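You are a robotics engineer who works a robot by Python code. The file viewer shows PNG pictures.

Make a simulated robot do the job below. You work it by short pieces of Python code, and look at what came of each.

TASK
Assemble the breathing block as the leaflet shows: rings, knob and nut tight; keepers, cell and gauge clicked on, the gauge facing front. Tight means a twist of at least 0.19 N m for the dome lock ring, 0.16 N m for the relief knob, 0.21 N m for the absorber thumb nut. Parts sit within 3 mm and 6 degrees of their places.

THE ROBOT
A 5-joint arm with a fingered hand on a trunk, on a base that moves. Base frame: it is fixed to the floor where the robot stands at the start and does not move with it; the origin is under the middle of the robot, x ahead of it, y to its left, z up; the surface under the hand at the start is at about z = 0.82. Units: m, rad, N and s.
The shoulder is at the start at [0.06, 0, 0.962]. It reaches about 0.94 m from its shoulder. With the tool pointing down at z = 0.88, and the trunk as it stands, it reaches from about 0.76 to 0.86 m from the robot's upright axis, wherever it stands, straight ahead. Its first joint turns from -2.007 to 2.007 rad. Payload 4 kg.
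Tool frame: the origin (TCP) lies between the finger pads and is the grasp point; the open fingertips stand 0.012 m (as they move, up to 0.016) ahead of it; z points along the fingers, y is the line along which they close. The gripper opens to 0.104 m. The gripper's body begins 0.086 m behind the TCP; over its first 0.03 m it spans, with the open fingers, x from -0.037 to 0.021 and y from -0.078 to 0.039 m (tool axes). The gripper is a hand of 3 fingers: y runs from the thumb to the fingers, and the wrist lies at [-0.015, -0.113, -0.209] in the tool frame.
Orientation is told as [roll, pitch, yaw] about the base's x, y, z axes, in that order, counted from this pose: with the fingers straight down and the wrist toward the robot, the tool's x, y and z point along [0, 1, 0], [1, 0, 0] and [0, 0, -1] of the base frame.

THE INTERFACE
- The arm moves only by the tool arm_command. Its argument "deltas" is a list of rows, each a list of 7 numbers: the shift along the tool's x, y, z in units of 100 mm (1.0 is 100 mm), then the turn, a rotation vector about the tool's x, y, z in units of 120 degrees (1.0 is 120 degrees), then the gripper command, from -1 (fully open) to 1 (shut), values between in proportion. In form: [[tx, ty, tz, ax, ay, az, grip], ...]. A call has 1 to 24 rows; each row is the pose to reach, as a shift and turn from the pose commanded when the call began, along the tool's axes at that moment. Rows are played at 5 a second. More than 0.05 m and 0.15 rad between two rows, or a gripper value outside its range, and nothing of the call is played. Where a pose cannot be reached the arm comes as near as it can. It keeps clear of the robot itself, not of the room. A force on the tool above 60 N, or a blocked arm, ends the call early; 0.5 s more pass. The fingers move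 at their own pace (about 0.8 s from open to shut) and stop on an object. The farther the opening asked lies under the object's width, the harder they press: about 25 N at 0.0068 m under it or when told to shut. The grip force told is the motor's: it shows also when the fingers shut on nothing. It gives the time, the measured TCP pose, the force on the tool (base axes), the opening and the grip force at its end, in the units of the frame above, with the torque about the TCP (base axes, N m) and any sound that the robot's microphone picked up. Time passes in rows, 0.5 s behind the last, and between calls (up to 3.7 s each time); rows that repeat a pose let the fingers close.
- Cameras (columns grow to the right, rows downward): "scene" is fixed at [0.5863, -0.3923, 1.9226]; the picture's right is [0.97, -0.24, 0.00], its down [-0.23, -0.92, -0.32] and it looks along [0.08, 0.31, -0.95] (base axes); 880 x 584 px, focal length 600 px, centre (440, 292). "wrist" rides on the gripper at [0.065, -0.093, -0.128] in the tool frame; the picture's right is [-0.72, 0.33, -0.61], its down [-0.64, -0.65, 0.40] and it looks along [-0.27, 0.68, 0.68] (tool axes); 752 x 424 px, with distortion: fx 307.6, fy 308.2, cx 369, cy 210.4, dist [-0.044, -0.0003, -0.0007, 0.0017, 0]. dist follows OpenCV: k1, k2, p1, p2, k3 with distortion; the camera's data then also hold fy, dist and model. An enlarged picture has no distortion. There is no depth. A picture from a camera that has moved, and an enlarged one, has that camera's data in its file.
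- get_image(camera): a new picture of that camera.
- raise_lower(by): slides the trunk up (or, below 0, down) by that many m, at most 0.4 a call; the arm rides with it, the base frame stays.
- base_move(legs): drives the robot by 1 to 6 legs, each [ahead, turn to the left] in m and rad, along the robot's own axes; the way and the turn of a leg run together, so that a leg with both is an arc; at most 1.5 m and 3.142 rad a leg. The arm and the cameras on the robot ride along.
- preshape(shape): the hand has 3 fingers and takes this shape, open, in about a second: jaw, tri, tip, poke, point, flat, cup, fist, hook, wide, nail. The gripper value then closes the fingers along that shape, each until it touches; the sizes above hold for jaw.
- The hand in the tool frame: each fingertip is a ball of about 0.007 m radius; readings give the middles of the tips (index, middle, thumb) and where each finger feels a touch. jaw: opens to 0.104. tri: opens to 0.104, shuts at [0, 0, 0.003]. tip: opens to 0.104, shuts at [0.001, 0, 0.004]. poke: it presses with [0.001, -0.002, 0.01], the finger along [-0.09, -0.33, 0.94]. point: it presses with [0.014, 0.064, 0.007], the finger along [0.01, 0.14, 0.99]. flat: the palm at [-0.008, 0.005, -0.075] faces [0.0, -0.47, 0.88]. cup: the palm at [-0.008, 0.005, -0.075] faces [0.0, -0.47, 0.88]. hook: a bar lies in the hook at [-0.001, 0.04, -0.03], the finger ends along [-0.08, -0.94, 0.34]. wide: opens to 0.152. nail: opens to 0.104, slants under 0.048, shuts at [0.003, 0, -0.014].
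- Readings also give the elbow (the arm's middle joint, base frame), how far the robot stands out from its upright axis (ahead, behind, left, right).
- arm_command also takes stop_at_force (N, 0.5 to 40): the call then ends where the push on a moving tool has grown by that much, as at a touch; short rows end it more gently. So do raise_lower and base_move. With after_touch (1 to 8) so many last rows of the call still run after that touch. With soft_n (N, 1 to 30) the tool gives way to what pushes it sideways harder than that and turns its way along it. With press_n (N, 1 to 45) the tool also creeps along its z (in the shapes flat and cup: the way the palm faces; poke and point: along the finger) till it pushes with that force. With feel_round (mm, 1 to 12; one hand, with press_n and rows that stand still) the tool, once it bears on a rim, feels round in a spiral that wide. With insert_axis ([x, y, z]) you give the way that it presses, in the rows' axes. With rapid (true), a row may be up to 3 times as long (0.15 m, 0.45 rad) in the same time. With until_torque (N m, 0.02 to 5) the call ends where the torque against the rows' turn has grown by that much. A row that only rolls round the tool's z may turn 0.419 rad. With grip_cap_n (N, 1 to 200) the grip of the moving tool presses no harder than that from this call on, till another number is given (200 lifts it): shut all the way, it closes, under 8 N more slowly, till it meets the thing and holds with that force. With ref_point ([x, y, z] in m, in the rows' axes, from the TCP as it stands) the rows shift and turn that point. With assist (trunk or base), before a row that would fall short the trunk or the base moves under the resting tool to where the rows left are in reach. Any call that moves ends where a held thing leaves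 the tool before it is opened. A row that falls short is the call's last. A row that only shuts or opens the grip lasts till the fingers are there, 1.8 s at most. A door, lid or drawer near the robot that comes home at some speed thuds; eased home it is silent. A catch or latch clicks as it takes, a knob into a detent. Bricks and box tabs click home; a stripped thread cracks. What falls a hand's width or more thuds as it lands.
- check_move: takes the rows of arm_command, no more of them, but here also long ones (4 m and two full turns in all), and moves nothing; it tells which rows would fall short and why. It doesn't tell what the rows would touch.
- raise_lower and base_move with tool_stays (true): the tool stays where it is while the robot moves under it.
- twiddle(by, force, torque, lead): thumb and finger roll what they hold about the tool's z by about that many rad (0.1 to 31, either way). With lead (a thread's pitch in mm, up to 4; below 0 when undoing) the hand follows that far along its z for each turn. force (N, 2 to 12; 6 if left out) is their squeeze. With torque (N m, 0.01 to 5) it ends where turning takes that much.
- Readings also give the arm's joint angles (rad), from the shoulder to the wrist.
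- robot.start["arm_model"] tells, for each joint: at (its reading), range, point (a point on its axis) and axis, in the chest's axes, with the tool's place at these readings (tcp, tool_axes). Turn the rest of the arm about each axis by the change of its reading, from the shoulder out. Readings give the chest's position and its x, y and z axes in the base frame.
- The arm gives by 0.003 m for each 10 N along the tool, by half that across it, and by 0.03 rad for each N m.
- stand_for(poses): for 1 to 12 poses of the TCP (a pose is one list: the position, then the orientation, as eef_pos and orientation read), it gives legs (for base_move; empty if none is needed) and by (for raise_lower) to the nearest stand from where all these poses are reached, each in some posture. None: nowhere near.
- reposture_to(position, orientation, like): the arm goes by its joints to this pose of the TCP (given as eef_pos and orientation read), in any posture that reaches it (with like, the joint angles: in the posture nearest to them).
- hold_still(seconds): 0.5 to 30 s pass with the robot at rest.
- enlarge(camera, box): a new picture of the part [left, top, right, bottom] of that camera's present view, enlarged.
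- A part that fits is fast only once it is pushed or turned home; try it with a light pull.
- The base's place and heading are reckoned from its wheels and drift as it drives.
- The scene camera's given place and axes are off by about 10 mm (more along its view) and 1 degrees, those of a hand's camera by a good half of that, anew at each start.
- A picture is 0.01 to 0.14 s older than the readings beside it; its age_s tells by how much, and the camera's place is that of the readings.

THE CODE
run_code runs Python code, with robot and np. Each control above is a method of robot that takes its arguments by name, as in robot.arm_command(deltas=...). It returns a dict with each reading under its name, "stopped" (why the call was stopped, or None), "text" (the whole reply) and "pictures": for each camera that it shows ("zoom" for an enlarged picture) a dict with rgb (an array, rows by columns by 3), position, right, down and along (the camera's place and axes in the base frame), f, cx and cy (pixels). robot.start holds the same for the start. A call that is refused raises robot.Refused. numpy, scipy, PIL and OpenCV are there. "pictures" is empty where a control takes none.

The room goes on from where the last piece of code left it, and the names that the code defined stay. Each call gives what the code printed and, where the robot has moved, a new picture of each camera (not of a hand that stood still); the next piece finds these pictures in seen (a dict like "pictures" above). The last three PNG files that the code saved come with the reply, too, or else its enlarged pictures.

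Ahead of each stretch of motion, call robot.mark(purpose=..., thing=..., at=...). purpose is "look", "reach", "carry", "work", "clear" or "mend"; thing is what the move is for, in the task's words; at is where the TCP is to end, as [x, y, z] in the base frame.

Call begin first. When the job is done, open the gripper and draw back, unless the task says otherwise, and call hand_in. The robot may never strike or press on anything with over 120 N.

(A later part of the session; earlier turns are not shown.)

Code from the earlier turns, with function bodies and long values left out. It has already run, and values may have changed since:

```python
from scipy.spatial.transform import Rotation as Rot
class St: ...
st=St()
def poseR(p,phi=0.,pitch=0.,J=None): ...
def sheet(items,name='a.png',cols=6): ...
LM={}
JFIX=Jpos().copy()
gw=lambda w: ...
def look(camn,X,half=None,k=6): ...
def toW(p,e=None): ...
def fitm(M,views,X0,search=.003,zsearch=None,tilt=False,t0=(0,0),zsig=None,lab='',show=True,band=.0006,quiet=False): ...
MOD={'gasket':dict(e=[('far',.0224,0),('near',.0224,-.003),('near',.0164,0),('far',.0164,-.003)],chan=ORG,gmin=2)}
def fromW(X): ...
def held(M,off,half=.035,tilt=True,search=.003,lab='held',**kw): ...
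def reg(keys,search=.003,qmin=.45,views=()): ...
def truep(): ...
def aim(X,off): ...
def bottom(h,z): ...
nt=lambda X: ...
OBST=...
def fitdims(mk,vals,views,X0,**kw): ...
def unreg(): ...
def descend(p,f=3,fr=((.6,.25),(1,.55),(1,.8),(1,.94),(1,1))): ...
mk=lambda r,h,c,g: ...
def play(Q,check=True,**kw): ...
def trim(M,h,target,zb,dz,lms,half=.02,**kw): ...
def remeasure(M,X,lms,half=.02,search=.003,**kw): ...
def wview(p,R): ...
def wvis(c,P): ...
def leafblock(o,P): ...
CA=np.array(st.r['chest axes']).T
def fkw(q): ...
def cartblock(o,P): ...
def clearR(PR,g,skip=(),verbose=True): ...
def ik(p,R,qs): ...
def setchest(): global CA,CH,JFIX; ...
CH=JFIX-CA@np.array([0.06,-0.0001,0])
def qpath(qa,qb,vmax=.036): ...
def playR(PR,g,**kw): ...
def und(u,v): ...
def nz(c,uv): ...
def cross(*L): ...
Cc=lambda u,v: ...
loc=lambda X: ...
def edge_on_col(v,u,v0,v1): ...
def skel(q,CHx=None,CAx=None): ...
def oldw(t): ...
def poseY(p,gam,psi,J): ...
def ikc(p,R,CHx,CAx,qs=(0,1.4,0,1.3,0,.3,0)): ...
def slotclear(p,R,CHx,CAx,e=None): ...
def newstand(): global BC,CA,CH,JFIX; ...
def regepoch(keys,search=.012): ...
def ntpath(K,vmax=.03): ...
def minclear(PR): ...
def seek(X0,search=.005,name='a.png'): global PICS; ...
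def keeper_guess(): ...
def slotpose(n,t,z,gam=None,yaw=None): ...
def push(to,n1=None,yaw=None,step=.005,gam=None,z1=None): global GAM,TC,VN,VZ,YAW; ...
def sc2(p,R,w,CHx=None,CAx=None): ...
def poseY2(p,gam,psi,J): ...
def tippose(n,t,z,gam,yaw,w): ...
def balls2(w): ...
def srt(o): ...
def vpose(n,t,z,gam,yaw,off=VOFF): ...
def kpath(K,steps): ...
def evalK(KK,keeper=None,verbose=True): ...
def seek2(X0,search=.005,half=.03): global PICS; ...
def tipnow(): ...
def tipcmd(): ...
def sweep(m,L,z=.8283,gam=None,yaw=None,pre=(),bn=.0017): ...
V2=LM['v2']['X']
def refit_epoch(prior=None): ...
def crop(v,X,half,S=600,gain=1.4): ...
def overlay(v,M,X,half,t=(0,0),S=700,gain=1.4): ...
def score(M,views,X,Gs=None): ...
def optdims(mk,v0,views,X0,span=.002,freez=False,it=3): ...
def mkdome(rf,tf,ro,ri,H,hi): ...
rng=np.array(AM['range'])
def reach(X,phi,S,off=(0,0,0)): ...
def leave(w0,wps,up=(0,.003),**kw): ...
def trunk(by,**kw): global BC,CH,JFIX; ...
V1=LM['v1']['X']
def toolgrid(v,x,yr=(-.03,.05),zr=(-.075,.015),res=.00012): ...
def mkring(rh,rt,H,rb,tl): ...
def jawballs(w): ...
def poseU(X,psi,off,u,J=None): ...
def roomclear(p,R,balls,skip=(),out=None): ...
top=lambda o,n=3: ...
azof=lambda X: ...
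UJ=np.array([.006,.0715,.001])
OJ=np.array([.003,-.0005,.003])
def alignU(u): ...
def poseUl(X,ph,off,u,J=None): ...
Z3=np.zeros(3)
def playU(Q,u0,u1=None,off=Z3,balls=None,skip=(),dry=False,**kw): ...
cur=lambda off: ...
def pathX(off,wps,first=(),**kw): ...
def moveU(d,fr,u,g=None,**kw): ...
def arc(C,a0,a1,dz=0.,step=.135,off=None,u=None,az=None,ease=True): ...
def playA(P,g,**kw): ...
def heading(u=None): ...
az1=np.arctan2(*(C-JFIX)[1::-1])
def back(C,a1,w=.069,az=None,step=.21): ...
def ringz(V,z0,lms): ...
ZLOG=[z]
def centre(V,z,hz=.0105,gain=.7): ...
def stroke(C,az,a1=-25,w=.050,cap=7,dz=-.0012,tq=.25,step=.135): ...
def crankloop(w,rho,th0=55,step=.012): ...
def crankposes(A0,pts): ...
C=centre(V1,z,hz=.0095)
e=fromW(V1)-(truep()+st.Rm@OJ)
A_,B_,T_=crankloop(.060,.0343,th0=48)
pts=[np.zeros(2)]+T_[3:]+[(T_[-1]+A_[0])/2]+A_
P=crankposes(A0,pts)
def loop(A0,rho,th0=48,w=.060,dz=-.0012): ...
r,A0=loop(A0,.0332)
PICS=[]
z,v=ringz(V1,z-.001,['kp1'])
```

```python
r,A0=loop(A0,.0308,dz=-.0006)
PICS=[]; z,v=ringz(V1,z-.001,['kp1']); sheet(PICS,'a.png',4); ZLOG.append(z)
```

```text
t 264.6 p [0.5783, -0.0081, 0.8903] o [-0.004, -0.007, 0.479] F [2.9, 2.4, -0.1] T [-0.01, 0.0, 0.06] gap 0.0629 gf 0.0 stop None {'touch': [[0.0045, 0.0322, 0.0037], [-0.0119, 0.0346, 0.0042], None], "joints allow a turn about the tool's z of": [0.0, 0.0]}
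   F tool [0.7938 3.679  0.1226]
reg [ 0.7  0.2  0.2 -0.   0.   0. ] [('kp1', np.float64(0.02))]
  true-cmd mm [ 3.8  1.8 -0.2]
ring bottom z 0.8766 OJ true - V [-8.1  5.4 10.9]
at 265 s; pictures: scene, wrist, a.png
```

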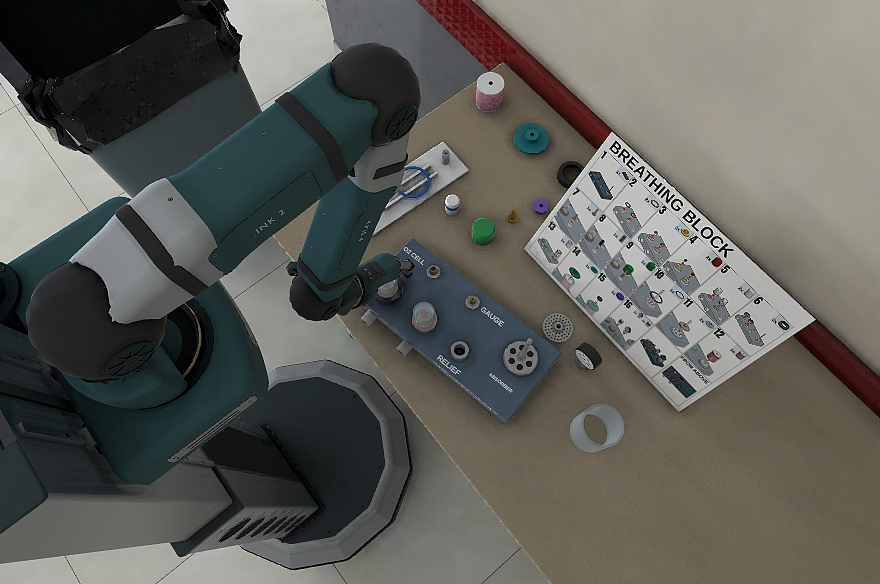

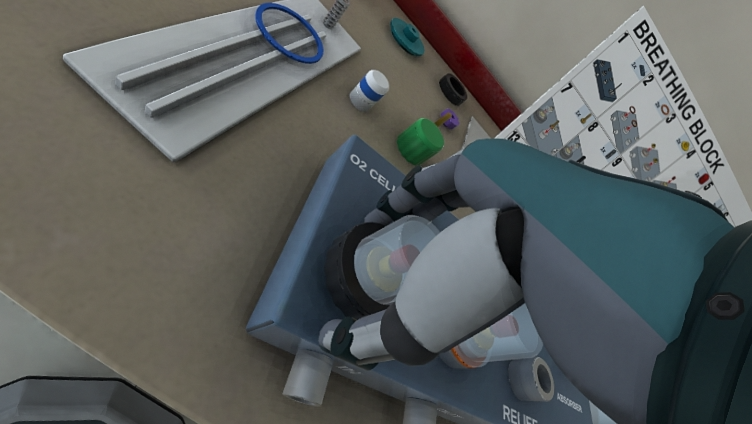

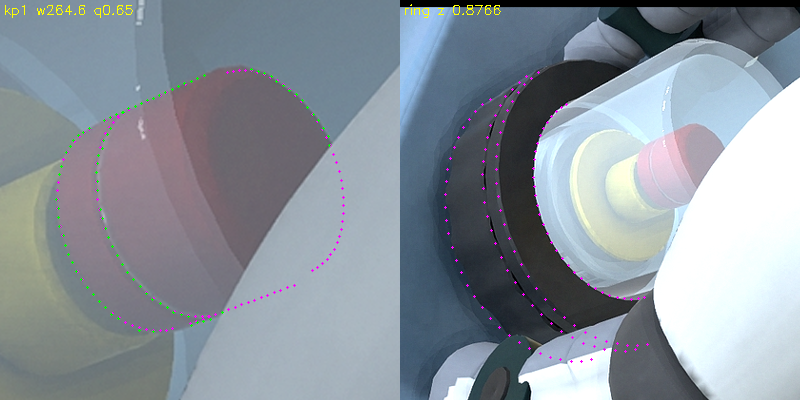

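```python
PICS=[]
for i in range(2):
    zp=z; r,A0=loop(A0,.0303,dz=-.0012); z,v=ringz(V1,z-.001,['kp1']); ZLOG.append(z)
    if zp-z<.0007 or z<.8745: break
sheet(PICS,'a.png',4)
```

```text
t 268.1 p [0.5756, -0.0092, 0.8886] o [-0.002, -0.007, 0.479] F [2.7, 3.2, -0.6] T [0.03, -0.01, 0.14] gap 0.0609 gf 0.2 stop None {'touch': [[0.0032, 0.0328, 0.0039], [-0.01, 0.0345, 0.003], None], "joints allow a turn about the tool's z of": [0.0, 0.0]}
   F tool [1.5967 3.8667 0.6239]
reg [ 1.4  0.5  0.4 -0.1  0.1  0. ] [('kp1', np.float64(0.03))]
  true-cmd mm [ 2.3  1.2 -0.6]
ring bottom z 0.8756 OJ true - V [-10.    4.7  10.3]
t 271.6 p [0.5774, -0.0086, 0.8881] o [-0.002, -0.006, 0.48] F [3.8, 3.6, -0.6] T [0.03, 0.0, 0.12] gap 0.0618 gf 0.0 stop None {'touch': [[0.0053, 0.0321, 0.0037], [-0.0105, 0.0354, 0.0042], None], "joints allow a turn about the tool's z of": [0.0, 0.0]}
   F tool [1.4397 5.0293 0.6273]
reg [ 0.7  0.1  0.2 -0.   0.   0. ] [('kp1', np.float64(0.02))]
  true-cmd mm [3.4 1.3 0. ]
ring bottom z 0.8745 OJ true - V [-8.9  4.8 10.8]
at 272 s; pictures: scene, wrist, a.png
```

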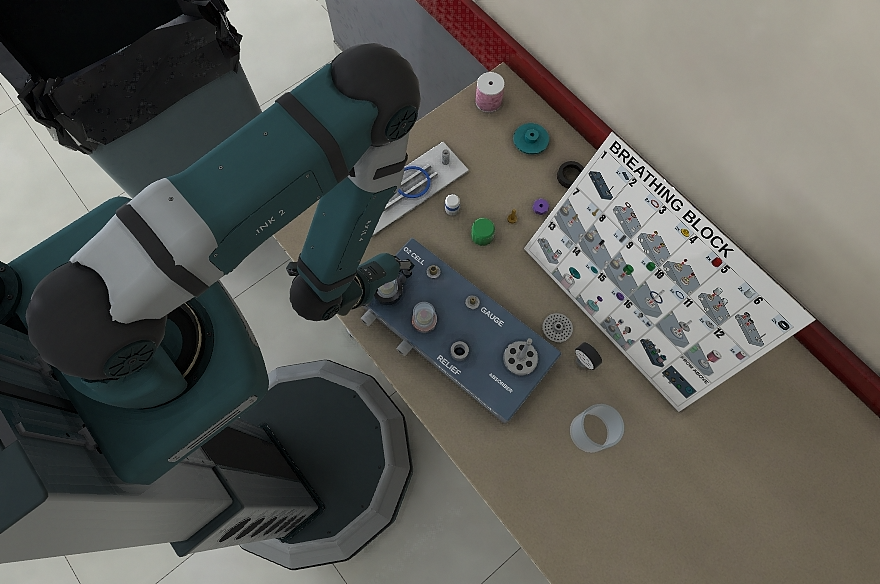

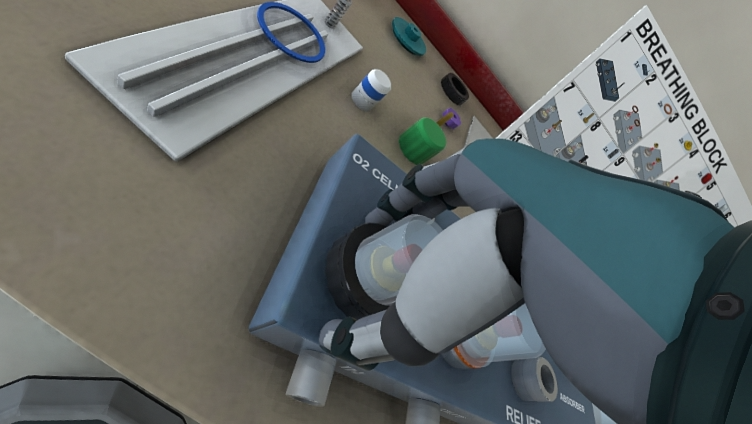

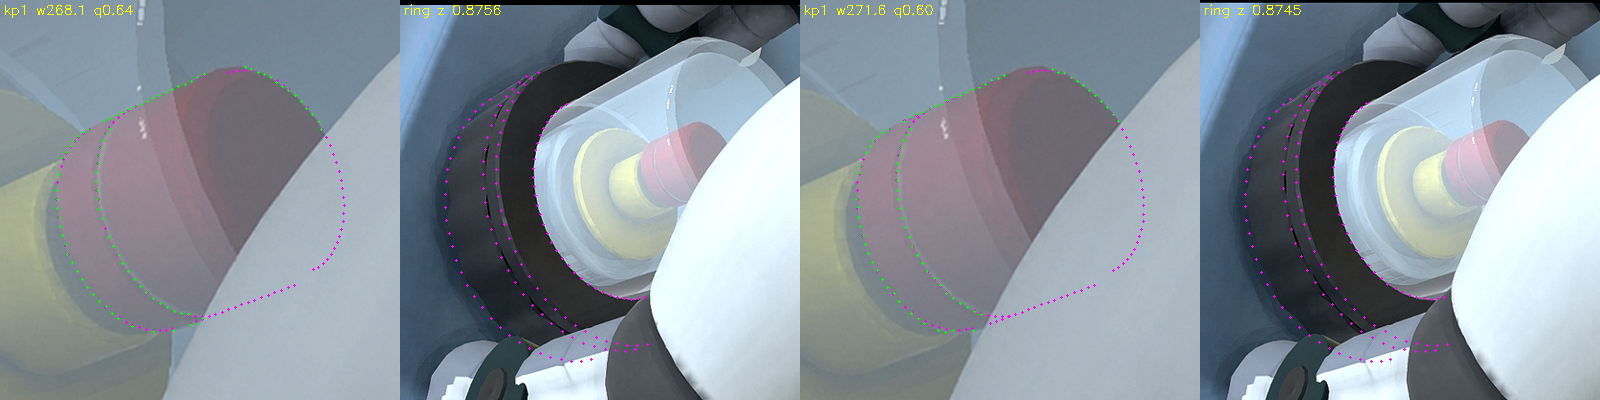

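```python
PICS=[]; r,A0=loop(A0,.0303,dz=-.0005); z,v=ringz(V1,z-.0005,['kp1']); ZLOG.append(z); sheet(PICS,'a.png',4)
```

```text
t 275.1 p [0.5747, -0.007, 0.8865] o [-0.003, -0.001, 0.483] F [3.1, 4.6, 1.1] T [-0.02, -0.04, 0.1] gap 0.0621 gf 0.1 stop None {'touch': [[0.0051, 0.0318, 0.004], [-0.0109, 0.0345, 0.004], None], "joints allow a turn about the tool's z of": [0.0, 0.0]}
   F tool [ 2.6307  4.8829 -1.103 ]
reg [ 1.6  0.4  0.4 -0.1  0.1  0. ] [('kp1', np.float64(0.03))]
  true-cmd mm [ 1.6  3.2 -0.9]
ring bottom z 0.8747 OJ true - V [-10.8   6.7   9.2]
at 275 s; pictures: scene, wrist, a.png
```

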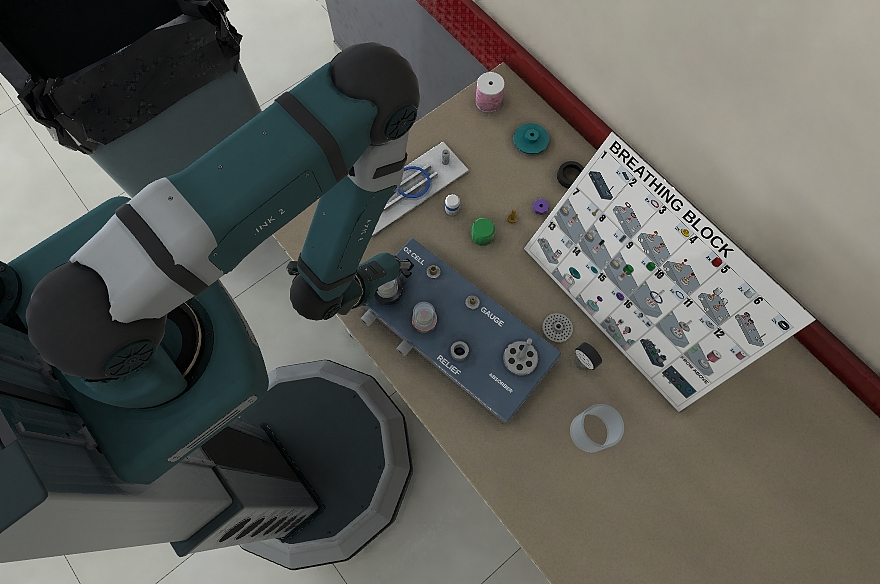

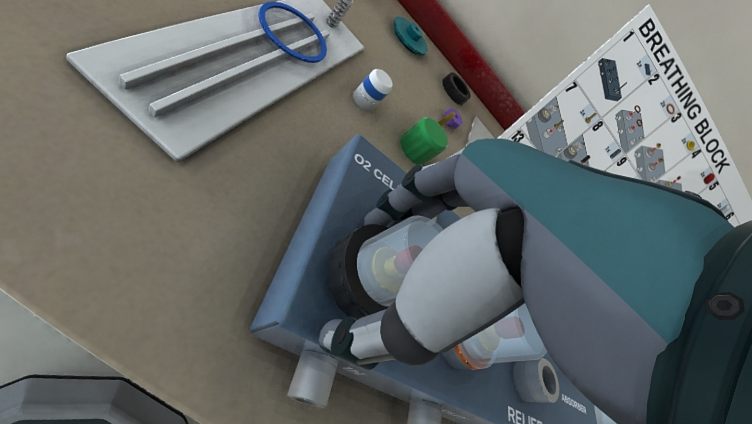

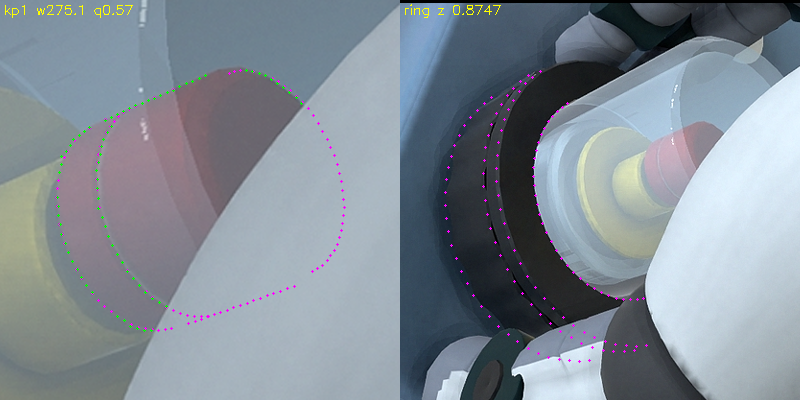

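```python
C=A0.copy(); C[2]+=.8747+.0105-(truep()+st.Rm@OJ)[2]; print(C-cur(OJ))
def toarc(C,az,a1,w=.066,step=.14):
    a0=heading()-np.degrees(az); P=arc(C,a0,a1,az=az,step=step); p0=poseU(C,az+np.radians(a0),OJ,UJ)
    R0_=st.R; Rm_=Rot.from_rotvec(Rot.from_matrix(p0[1]@R0_.T).as_rotvec()).as_matrix()
    return playA([p0]+P,gw(w))
r=toarc(C,az1,32)
reg(['kp1'],search=.003); C=centre(V1,.8747,hz=.0105)
def tq(r):
    F=np.array(r.get('mean force',r['force'])); T=np.array(r['torque']); return T,T[2]+np.cross(st.pm+st.Rm@OJ*0-(st.pm+st.Rm@OJ),F)[2]
r=stroke(C,az1,a1=-22,w=.046,cap=14,dz=0,tq=.26,step=.06); print(tq(r),r['fingertips'])
```

```text
[ 0.0118 -0.0026  0.001 ]
t 276.9 p [0.5869, -0.012, 0.8881] o [-0.418, -0.045, 0.997] F [0.7, 0.8, -1.0] T [-0.02, -0.01, -0.02] gap 0.0667 gf 0.0 stop None {"joints allow a turn about the tool's z of": [0.0, 0.0]}
reg [0. 0. 0. 0. 0. 0.] []
  true-cmd mm [ 0.7 -1.4 -1.7]
t 281.7 p [0.585, -0.0102, 0.8875] o [0.282, 0.007, 0.056] F [2.2, -1.6, -0.4] T [-0.01, -0.11, 0.53] gap 0.0491 gf 12.0 stop None {'touch': [[0.0052, 0.0273, 0.0044], [-0.0102, 0.0271, 0.0041], [-0.0016, -0.0286, 0.0025]], "joints allow a turn about the tool's z of": [0.0, 0.0]}
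   reached -22.0 of -22
(array([-0.01, -0.11,  0.53]), np.float64(0.5369453654739159)) [[0.0078, 0.0317, 0.004], [-0.0106, 0.0329, 0.0041], [-0.0034, -0.0341, 0.0031]]
at 282 s; pictures: scene, wrist, 1258_zoom.png
```

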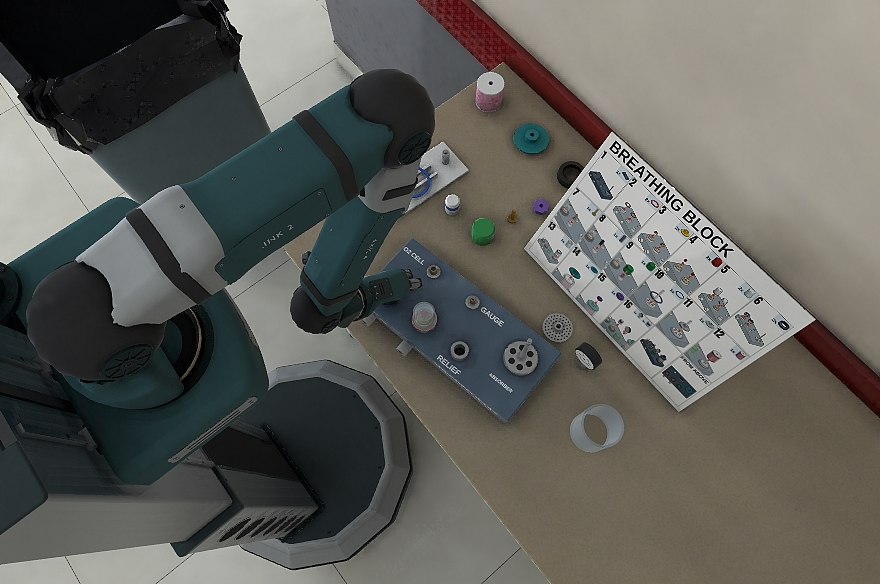

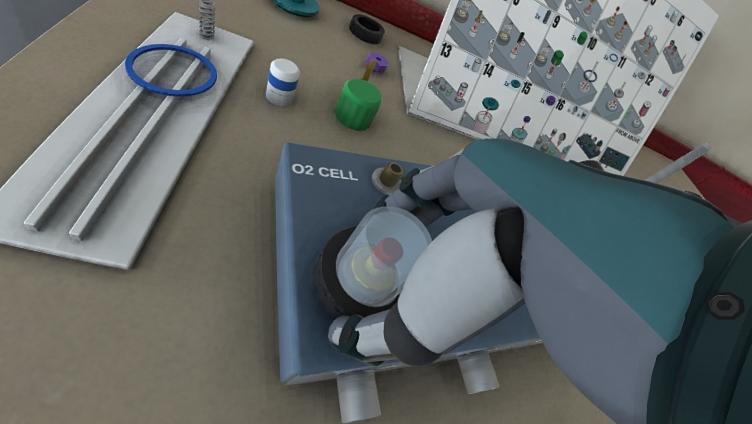

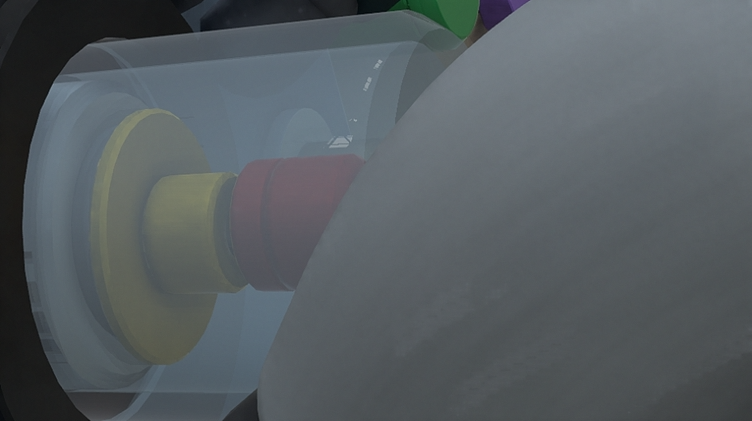

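```python
print(r['text'][-250:])
R2=LM['ring2']['X']*[1,1,0]+[0,0,.82]; OBST['ring1on']=(V1,.029,.892)
def reachU(X,lean,S,u=UJ,off=OJ):
    J=JFIX.copy(); J[2]=S; C_=CH.copy(); C_[2]=S; p,R,_=poseUl(fromW(X),np.radians(lean),off,u,J=J); q,err=ikc(p,R,C_,CA)
    return err<2e-4 and np.minimum(q-rng[:,0],rng[:,1]-q)[[0,1,3,5,6]].min()>.015 and q[3]>.25,p,R,q,C_
for lean in(-25,-35,-42):
    for nm,X in(('ring2',R2+[0,0,.011]),('V2 hover',np.r_[V2[:2],.952]),('V2 low',np.r_[V2[:2],.885])):
        ok=[S for S in np.arange(1.15,1.478,.01) if reachU(X,lean,S)[0]]; print(lean,nm,np.round([min(ok),max(ok)],2))
    _,p,R,q,C_=reachU(R2+[0,0,.011],lean,1.30); sk=skel(q,C_,CA); fb=[('fore',R.T@(sk[5]+(sk[3]-sk[5])*u-p),.04) for u in np.linspace(.1,.9,9)]
    print('  ',top(roomclear(p,R,jawballs(.074)+fb,skip=('ring2',)),5))
for lean in(0,20):
    ok=[S for S in np.arange(1.15,1.478,.01) if reachU(np.r_[V2[:2],.885],lean,S)[0] and reachU(np.r_[V2[:2]-.02*np.array([np.cos(.2),np.sin(.2)]),.885],lean,S)[0]]; print('V2 turning',lean,np.round([min(ok),max(ok)],2))
```

```text
left (down, up): [-0.9, 0.09]
robot x, y, heading: [0.2602, -0.1824, 0.428]
stands out: [0.471, 0.286, 0.326, 0.326]
chest position: [0.2616, -0.1848, 1.3863]
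chest axes: [[0.9088, 0.4172, -0.0002], [-0.4172, 0.9088, 0.0004], [0.0004, -0.0002, 1.0]]
-25 ring2 [1.15 1.33]
-25 V2 hover [1.35 1.47]
-25 V2 low [1.28 1.47]
   [(0.015, 'table', 't2'), (0.024, 'leaflet', 'blk'), (0.03, 'nut', 't2'), (0.046, 'rail', 'mtip'), (0.047, 'lid', 'i3')]
-35 ring2 [1.15 1.35]
-35 V2 hover [1.35 1.47]
-35 V2 low [1.28 1.47]
   [(0.014, 'table', 't2'), (0.027, 'nut', 't3'), (0.028, 'poppet', 'cam'), (0.032, 'leaflet', 'blk'), (0.036, 'lid', 'i3')]
-42 ring2 [1.15 1.36]
-42 V2 hover [1.35 1.47]
-42 V2 low [1.28 1.47]
   [(0.012, 'poppet', 'cam'), (0.012, 'table', 't2'), (0.023, 'nut', 't3'), (0.025, 'knob', 'cam'), (0.03, 'lid', 'i3')]
V2 turning 0 [1.29 1.47]
V2 turning 20 [1.3  1.47]
at 282 s; pictures: none, as the robot has not moved
```

```python
DZ=.034; Xg=fromW(R2+[0,0,.0108])-[.001,0,0]; X0=cur(OJ); p0=st.p.copy(); st.p=X0
Q=leave(.068,[(X0+[0,0,.045],8,gw(.074)),(X0+[.01,.003,.072],0,gw(.074)),(X0+[.16,.06,.075],-20,gw(.074)),(Xg+[-.05,-.02,DZ+.03],-38,gw(.074)),(Xg+[0,0,DZ],-38,gw(.074))],up=(0,.006)); st.p=p0
PR=playU(Q,UJ,off=OJ,balls=jawballs,skip=('ring1on','block'),dry=True); print(max(np.linalg.norm(Rot.from_matrix(a[1]@b[1].T).as_rotvec()) for a,b in zip([(st.p,st.R)]+PR,PR)))
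o={}
for (p,R),q in zip(PR,Q): print(np.round(nt(toW(q[0])[0]),3),round(np.degrees(q[1])),top(roomclear(p,R,jawballs(.07)),2))
```

```text
22 rows, clear [(0.013, 'v1', 'i3'), (0.018, 'v2', 'm3'), (0.024, 'ring2', 'ttip'), (0.029, 'leaflet', 'ttip')]
0.11222219555042764
[ 0.532 -0.245  0.887] 16 [(0.005, 'block', 'mtip'), (0.006, 'ring1on', 'itip')]
[ 0.532 -0.245  0.893] 16 [(0.006, 'ring1on', 'itip'), (0.011, 'block', 'mtip')]
[ 0.532 -0.245  0.901] 15 [(0.008, 'ring1on', 'mtip'), (0.016, 'v1', 'ttip')]
[ 0.532 -0.245  0.917] 11 [(0.015, 'v1', 'ttip'), (0.019, 'ring1on', 'mtip')]
[ 0.534 -0.245  0.932] 8 [(0.014, 'v1', 'ttip'), (0.034, 'ring1on', 'mtip')]
[ 0.537 -0.246  0.945] 4 [(0.018, 'v1', 'ttip'), (0.046, 'ring1on', 'ttip')]
[ 0.549 -0.247  0.955] 0 [(0.02, 'v1', 'ttip'), (0.055, 'ring1on', 'ttip')]
[ 0.572 -0.248  0.959] -4 [(0.023, 'v1', 'ttip'), (0.058, 'ring1on', 'ttip')]
[ 0.601 -0.25   0.96 ] -7 [(0.027, 'v1', 'ttip'), (0.056, 'v2', 'ttip')]
[ 0.632 -0.252  0.96 ] -11 [(0.046, 'v1', 'ttip'), (0.061, 'v2', 'ttip')]
[ 0.662 -0.253  0.961] -15 [(0.065, 'cellport', 'ttip'), (0.074, 'v1', 't2')]
[ 0.694 -0.255  0.96 ] -19 [(0.069, 'cellport', 'ttip'), (0.081, 'block', 'ttip')]
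[ 0.728 -0.257  0.954] -22 [(0.082, 'cellport', 'ttip'), (0.083, 'block', 'ttip')]
[ 0.761 -0.258  0.945] -24 [(0.082, 'knob', 'ttip'), (0.087, 'poppet', 'itip')]
[ 0.795 -0.259  0.935] -27 [(0.069, 'knob', 'ttip'), (0.073, 'poppet', 'itip')]
[ 0.828 -0.26   0.926] -30 [(0.064, 'knob', 'ttip'), (0.068, 'poppet', 'ttip')]
[ 0.862 -0.262  0.917] -32 [(0.043, 'leaflet', 'ttip'), (0.051, 'poppet', 'ttip')]
[ 0.895 -0.263  0.907] -35 [(0.03, 'leaflet', 'ttip'), (0.049, 'poppet', 'ttip')]
[ 0.928 -0.264  0.897] -37 [(0.036, 'leaflet', 't2'), (0.051, 'nut', 'ttip')]
[ 0.96  -0.265  0.883] -38 [(0.039, 'ring2', 'itip'), (0.042, 'nut', 'ttip')]
[ 0.981 -0.266  0.871] -38 [(0.028, 'ring2', 'itip'), (0.043, 'leaflet', 'ring')]
[ 0.992 -0.267  0.865] -38 [(0.023, 'ring2', 'ttip'), (0.039, 'leaflet', 'ring')]
at 282 s; pictures: none, as the robot has not moved
```

```python
robot.mark(purpose='reach',thing='dome lock ring (far one)',at=[float(x) for x in PR[-1][0]-[0,0,DZ]])
r=playU(Q,UJ,off=OJ,grip_cap_n=7)
PICS=[]; reg(['lid','nut','cart'],qmin=.6); mr=fitm(MOD['ring'],[look('wrist',R2+[0,0,.008],half=.04),look('scene',R2)],R2,search=.003,zsearch=.001,zsig=.004,lab='r2'); print((mr['X']-R2)*1e3,'needed mm',(aim(mr['X']+[0,0,.0108],OJ)-st.p)*1e3); sheet(PICS,'a.png')
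```

```text
t 287.2 p [1.013, 0.1586, 0.8694] o [-0.662, -0.059, 1.106] F [-0.1, 0.0, 0.2] T [0.0, 0.03, 0.04] gap 0.0744 gf 0.1 stop None {"joints allow a turn about the tool's z of": [0.0, 0.0]}
   read-cmd mm [-0.8 -1.1  0.4]
   touch None 
reg [-1.2  0.2 -0.3 -0.3 -0.1  0.3] [('lid', np.float64(0.02))]
  true-cmd mm [-2.  -0.9  0.1]
r2 [1.0167 0.1554 0.82  ] tilt deg [0. 0.] q [0.69 0.39]
[ 0.1569 -0.3687  0.0176] needed mm [  3.1626   0.545  -34.0394]
at 287 s; pictures: scene, wrist, a.png
```

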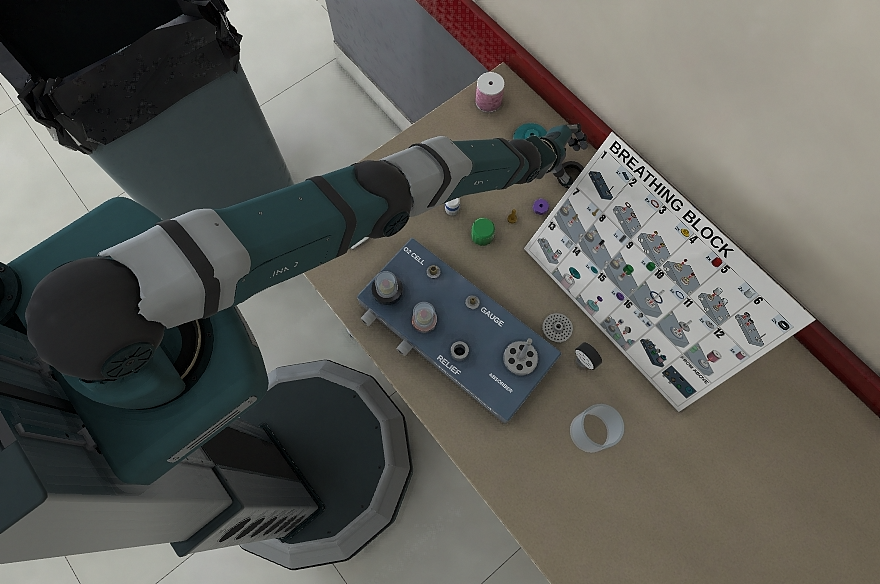

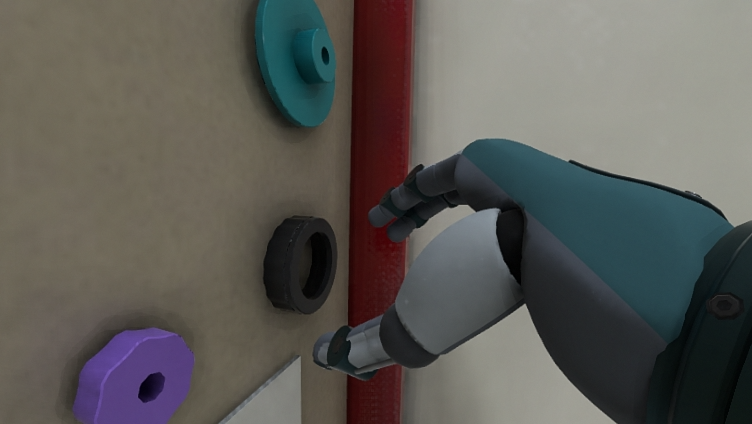

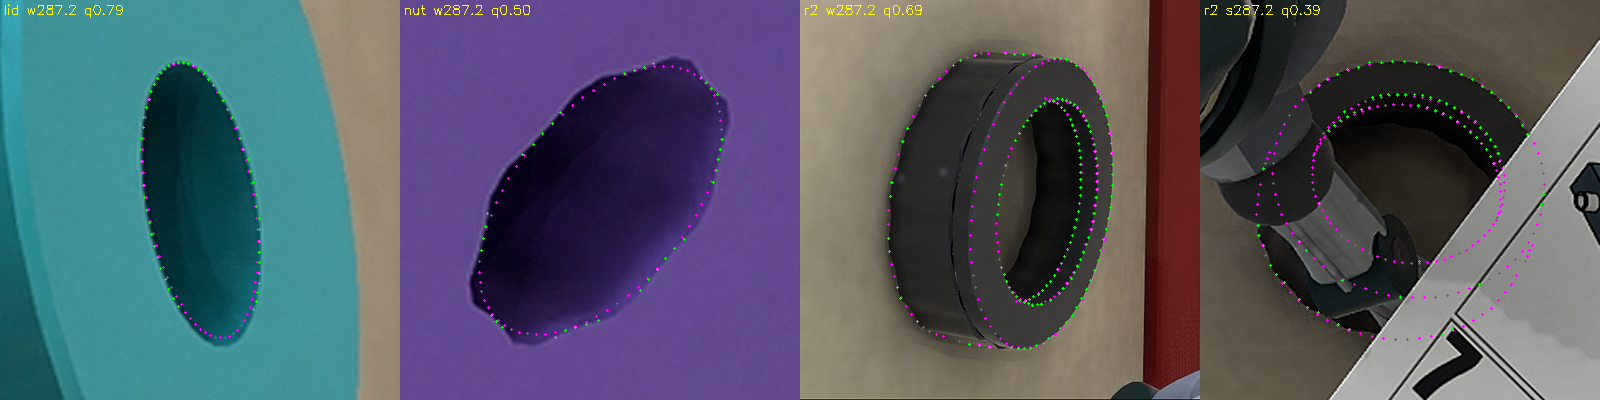

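```python
V287={k:look('wrist',np.r_[OBST[k][0][:2],.83],half=h_) for k,h_ in(('lid',.05),('nut',.024))}
trunk(-DZ); R2=mr['X'].copy()
PICS=[]; reg(['lid'],qmin=.6); mr=fitm(MOD['ring'],[look('wrist',R2+[0,0,.008],half=.04)],R2,search=.003,lab='r2')
d=aim(R2+[0,0,.0108],OJ)-st.p; print((mr['X']-R2)*1e3,'needed',d*1e3)
X1=cur(OJ)+np.clip(d*.85,-.004,.004)
r=playU([(X1,st.phi,gw(.066)),(X1,st.phi,gw(.050)),(X1,st.phi,gw(.050))],UJ,off=OJ,grip_cap_n=7); print(r['fingertips'])
reg(['lid'],qmin=.6); mr=fitm(MOD['ring'],[look('wrist',R2+[0,0,.008],half=.045)],mr['X'],search=.003,tilt=True,lab='r2'); ROFF=st.Rm.T@(fromW(mr['X'])-truep()); print('ring axis (11 mm up) in tool mm',st.Rm.T@(fromW(mr['X']+[0,0,.0112])-truep())*1e3); sheet(PICS,'a.png')
```

```text
t 288.2 p [1.0139, 0.1589, 0.8343] o [-0.666, -0.063, 1.105] F [0.9, -0.2, 0.3] T [-0.01, -0.02, -0.03] gap 0.0744 gf 0.1 stop None {}
shoulder 1.3528 read-cmd mm [ 0.1 -0.8 -1.7]
reg [-0.3 -0.2 -0.5 -0.5 -0.2  0.1] [('lid', np.float64(0.02))]
  true-cmd mm [-0.2 -1.  -2.2]
r2 [1.0168 0.1561 0.82  ] tilt deg [-0.  0.] q [0.66]
[ 0.0847  0.7827 -0.0007] needed [1.3732 0.6458 1.2098]
t 290.1 p [1.0161, 0.1607, 0.8362] o [-0.666, -0.063, 1.105] F [-0.3, 0.6, 0.8] T [0.03, -0.02, 0.03] gap 0.0508 gf 2.7 stop None {'mean force': [0.12, -0.05, 0.65], 'touch': [[0.0052, 0.0302, 0.0039], [-0.0065, 0.028, 0.0063], [0.001, -0.0252, 0.0029]], "joints allow a turn about the tool's z of": [0.0, 0.0]}
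   read-cmd mm [ 1.1  0.5 -0.9]
   touch [[0.0052, 0.0302, 0.0039], [-0.0065, 0.028, 0.0063], [0.001, -0.0252, 0.0029]] 
[[0.0062, 0.0346, 0.0038], [-0.0113, 0.033, 0.0042], [0.0003, -0.0323, 0.0027]]
reg [-0.2 -0.2 -0.3 -0.3 -0.2  0.1] [('lid', np.float64(0.02))]
  true-cmd mm [ 0.9  0.3 -1.1]
r2 [1.0165 0.1589 0.82  ] tilt deg [-0.1  0.5] q [0.71]
ring axis (11 mm up) in tool mm [4.9882 0.9975 2.1566]
at 290 s; pictures: scene, wrist, a.png
```

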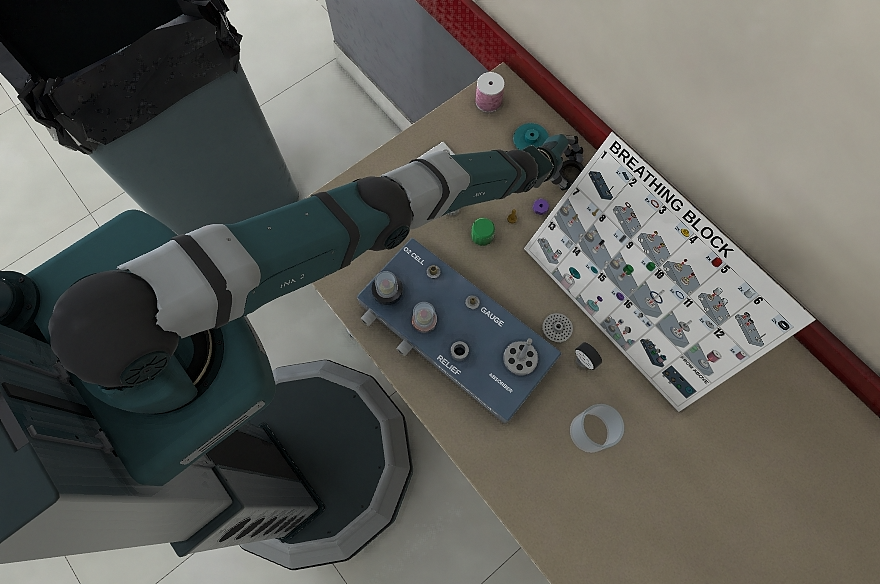

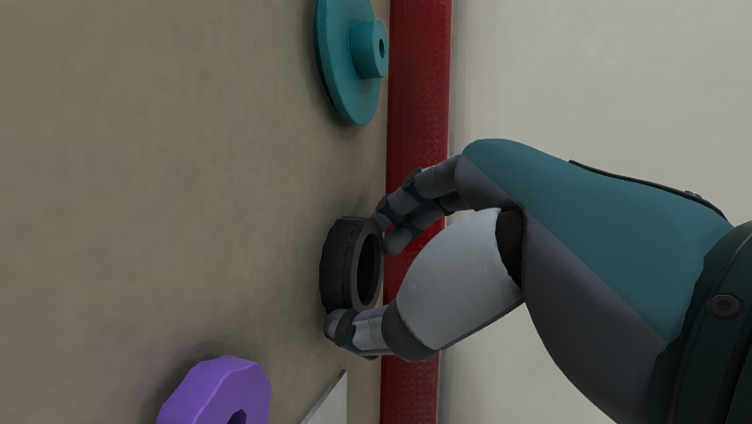

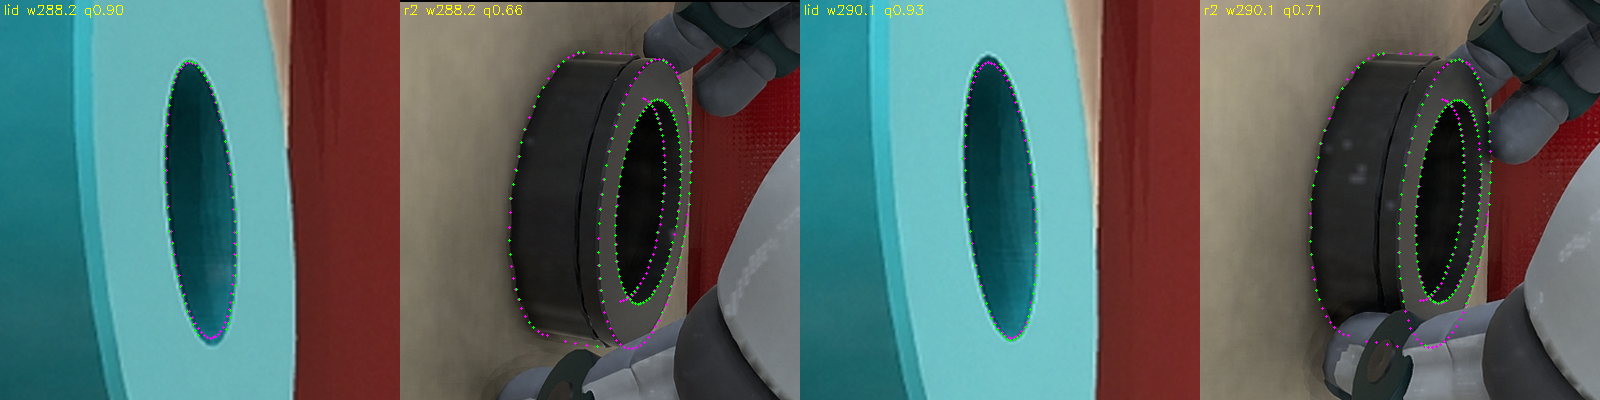

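```python
OBST.pop('ring2'); LM.pop('ring2',None) if False else None
X0=cur(ROFF); Xt=fromW(np.r_[V2[:2],.932])
Q=pathX(ROFF,[(X0+[-.025,-.006,.055],None,None),(Xt+[.17,.115,.0],None,None),(Xt+[.06,.04,.008],None,None),(Xt+[0,0,.007],None,None),(Xt,None,None)],first=(.002,.007))
Q=[(X+([-.002*(i+1),-.001*(i+1),0] if i<2 else Z3),ph,g) for i,(X,ph,g) in enumerate(Q)]
print(np.round([nt(toW(q[0])[0]) for q in Q],3))
robot.mark(purpose='carry',thing='dome lock ring',at=[float(x) for x in poseUl(Xt-[0,0,.052],st.phi,ROFF,UJ)[0]])
playU(Q,UJ,off=ROFF,balls=jawballs,skip=('table',),dry=True)
```

```text
[[ 0.991 -0.264  0.823]
 [ 0.989 -0.264  0.828]
 [ 0.986 -0.262  0.843]
 [ 0.966 -0.261  0.87 ]
 [ 0.936 -0.265  0.884]
 [ 0.905 -0.271  0.893]
 [ 0.873 -0.277  0.901]
 [ 0.841 -0.283  0.909]
 [ 0.809 -0.289  0.917]
 [ 0.777 -0.295  0.925]
 [ 0.745 -0.301  0.931]
 [ 0.712 -0.306  0.934]
 [ 0.679 -0.312  0.936]
 [ 0.647 -0.318  0.938]
 [ 0.614 -0.324  0.939]
 [ 0.581 -0.329  0.939]
 [ 0.557 -0.333  0.938]
 [ 0.549 -0.335  0.932]]
18 rows, clear [(0.013, 'v2', 'itip'), (0.022, 'leaflet', 'ttip'), (0.024, 'poppet', 'cam'), (0.03, 'nut', 't3')]
at 290 s; pictures: none, as the robot has not moved
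```

```python
r=playU(Q,UJ,off=ROFF)
if r:
    PICS=[]; reg(['kp1','kp2','cellport','cellfl','relief','cart'],search=.003,qmin=.5); h,vs=held('ring',ROFF,half=.05); print((h['X']-V2)*1e3); sheet(PICS,'a.png',4)
```

```text
t 294.1 p [0.6385, -0.0869, 0.9462] o [-0.661, -0.065, 0.928] F [-0.6, 1.6, -1.5] T [-0.01, -0.03, 0.03] gap 0.0509 gf 2.6 stop None {'touch': [[0.0057, 0.0292, 0.0035], None, [0.0004, -0.0265, 0.0032]], "joints allow a turn about the tool's z of": [0.0, 0.0]}
   read-cmd mm [-0.1 -0.2 -1.7]
   touch [[0.0057, 0.0292, 0.0035], None, [0.0004, -0.0265, 0.0032]] 
reg [ 1.1  1.9  0.1  0.6  1.4 -0.9] [('kp1', np.float64(0.03)), ('kp2', np.float64(0.12)), ('cellport', np.float64(0.03)), ('cellfl', np.float64(0.05)), ('relief', np.float64(0.08))]
  true-cmd mm [ 1.   1.7 -1.6]
held [ 0.6395 -0.0847  0.931 ] tilt deg [ 0.9 -0.1] q [0.57 0.34]
[ 1.9941  0.2305 36.4828]
at 294 s; pictures: scene, wrist, a.png
```

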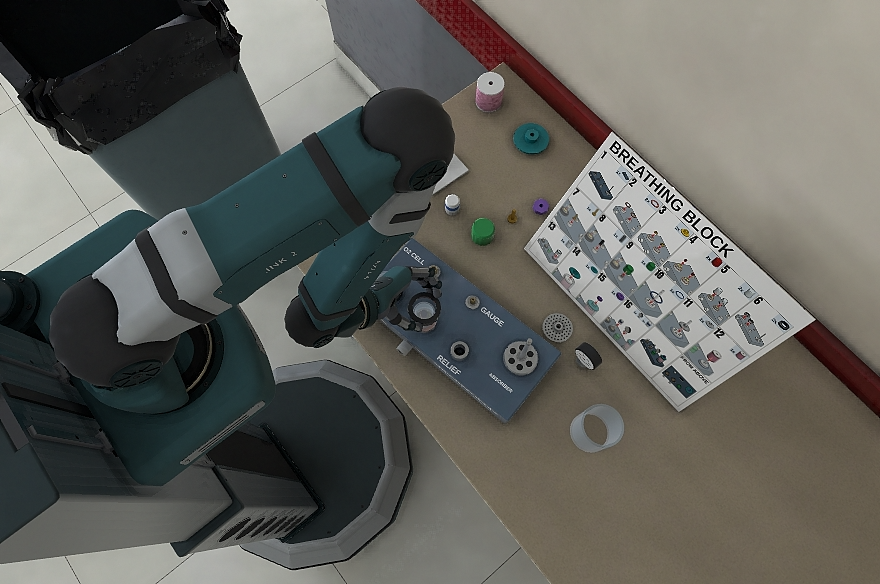

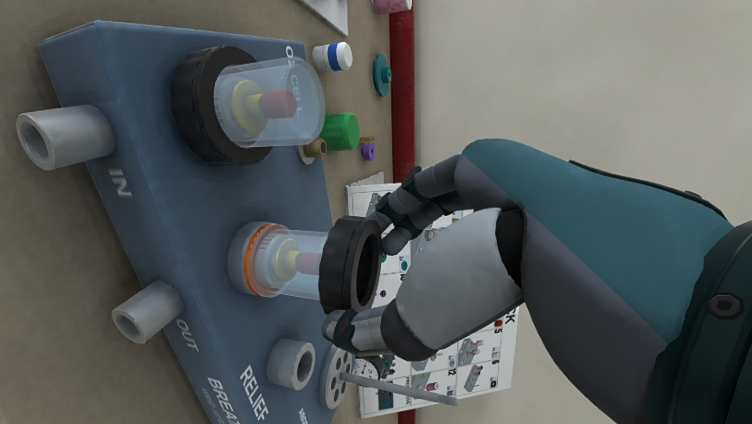

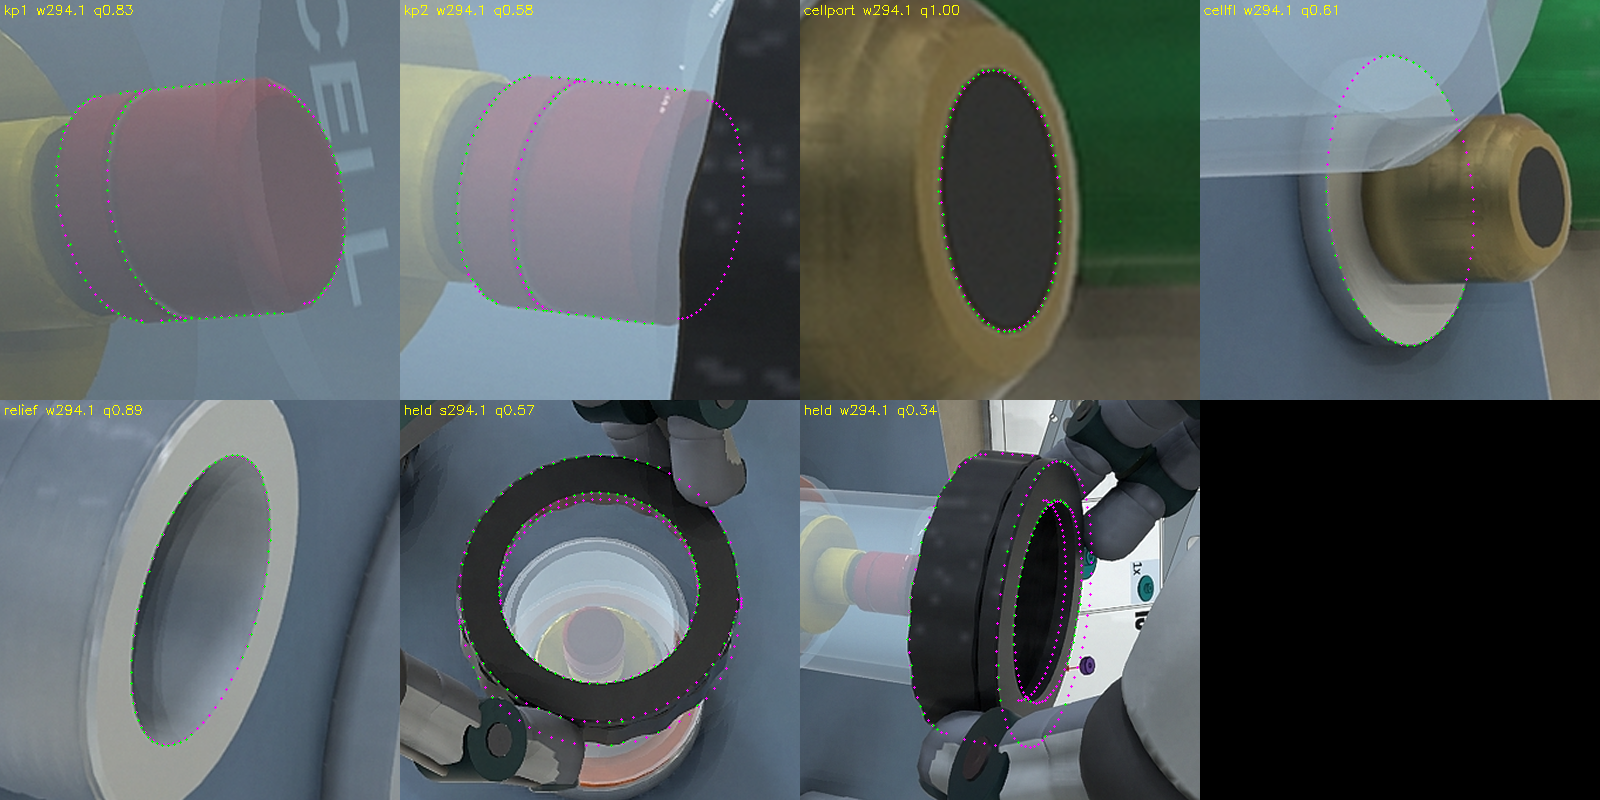

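```python
def fit_tilt(M,vs,X,u,angs=(-10,-7,-4,0,4,7,10),piv=.011,**kw):
    best=None; u=np.array(u)*[1,1,0]; u/=np.linalg.norm(u)
    for a in angs:
        t0=u[:2]*np.radians(a); X0=X+[0,0,piv]-Rot.from_rotvec([*t0,0]).as_matrix()@[0,0,piv]
        m=fitm(MOD[M],vs,X0,search=.002,tilt=True,t0=t0,show=False,quiet=True,**kw)
        if best is None or sum(m['q'])>sum(best['q']): best=m
    m=fitm(MOD[M],vs,best['X'],search=0,tilt=True,t0=best['t'],lab=M,**kw); print('tilt about pinch line, across it (deg)',np.round(np.degrees([m['t']@u[:2],m['t']@[-u[1],u[0]]]),1)); return m
PICS=[]; h=fit_tilt('ring',vs,h['X'],st.Rm@UJ); print((bottom(h,.0133)-V2)*1e3); sheet(PICS,'a.png')
```

```text
ring [ 0.6387 -0.0841  0.9301] tilt deg [2.3 2.6] q [0.61 0.75]
tilt about pinch line, across it (deg) [ 3.5 -0.5]
[ 1.8347  0.3228 48.8928]
at 294 s; pictures: a.png
```

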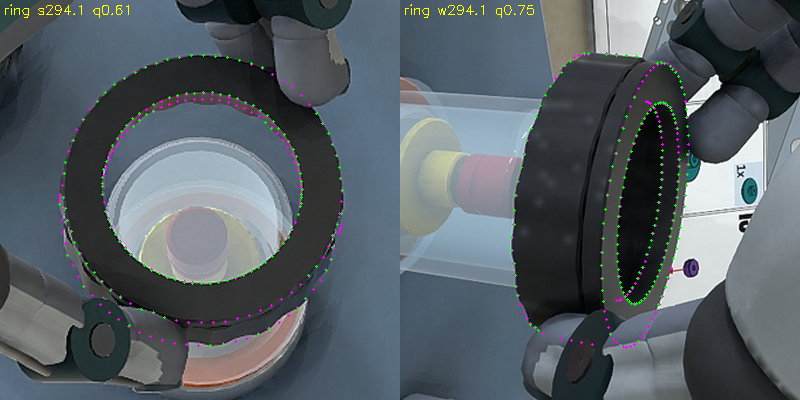

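```python
T2=V2+[.0003,-.0002,0]; HOFF=st.Rm.T@(fromW(bottom(h,.0133))-truep()); ph1=st.phi-np.radians(2.8)
X0=cur(HOFF); d=T2-bottom(h,.0133); d[2]=.9175+.0133-bottom(h,.0133)[2]
p_,R_,_=poseUl(X0+d-[0,0,.037],ph1,HOFF,UJ); print(top(roomclear(p_,R_,jawballs(.052),skip=('block',)),4))
Q=[(X0+d*[a,a,b],st.phi+(ph1-st.phi)*a,st.g) for a,b in((.7,.15),(1,.5),(1,.86),(1,1))]
r=playU(Q,UJ,off=HOFF,stop_at_force=2.5)
PICS=[]; L2=['kp1','cellport','relief']; h=remeasure('ring',np.r_[T2[:2],.9175],L2,half=.05,search=.002); d=T2-bottom(h,.0133); print(d*1e3); sheet(PICS,'a.png',5)
```

```text
[(0.004, 'v2', 'itip'), (0.014, 'v1', 'i3b'), (0.031, 'ring1on', 'i3'), (0.052, 'cellport', 'i2')]
t 295.2 p [0.6383, -0.0887, 0.9338] o [-0.709, -0.062, 0.962] F [-0.7, -0.5, -0.2] T [0.01, 0.0, -0.01] gap 0.0509 gf 2.9 stop None {'touch': [[0.0052, 0.0288, 0.004], None, [0.0016, -0.0265, 0.0034]], "joints allow a turn about the tool's z of": [0.0, 0.0]}
   read-cmd mm [ 1.4 -1.6 -1.5]
   touch [[0.0052, 0.0288, 0.004], None, [0.0016, -0.0265, 0.0034]] 
reg [ 0.6  0.5  0.1  0.2  0.7 -0.1] [('kp1', np.float64(0.04)), ('cellport', np.float64(0.03)), ('relief', np.float64(0.01))]
  true-cmd mm [ 2.  -1.1 -1.5]
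now [ 0.638  -0.0858  0.9174] tilt deg [0.6 0.4] q [0.56 0.75]
[ -0.3284   0.7722 -36.2048]
at 295 s; pictures: scene, wrist, a.png
```

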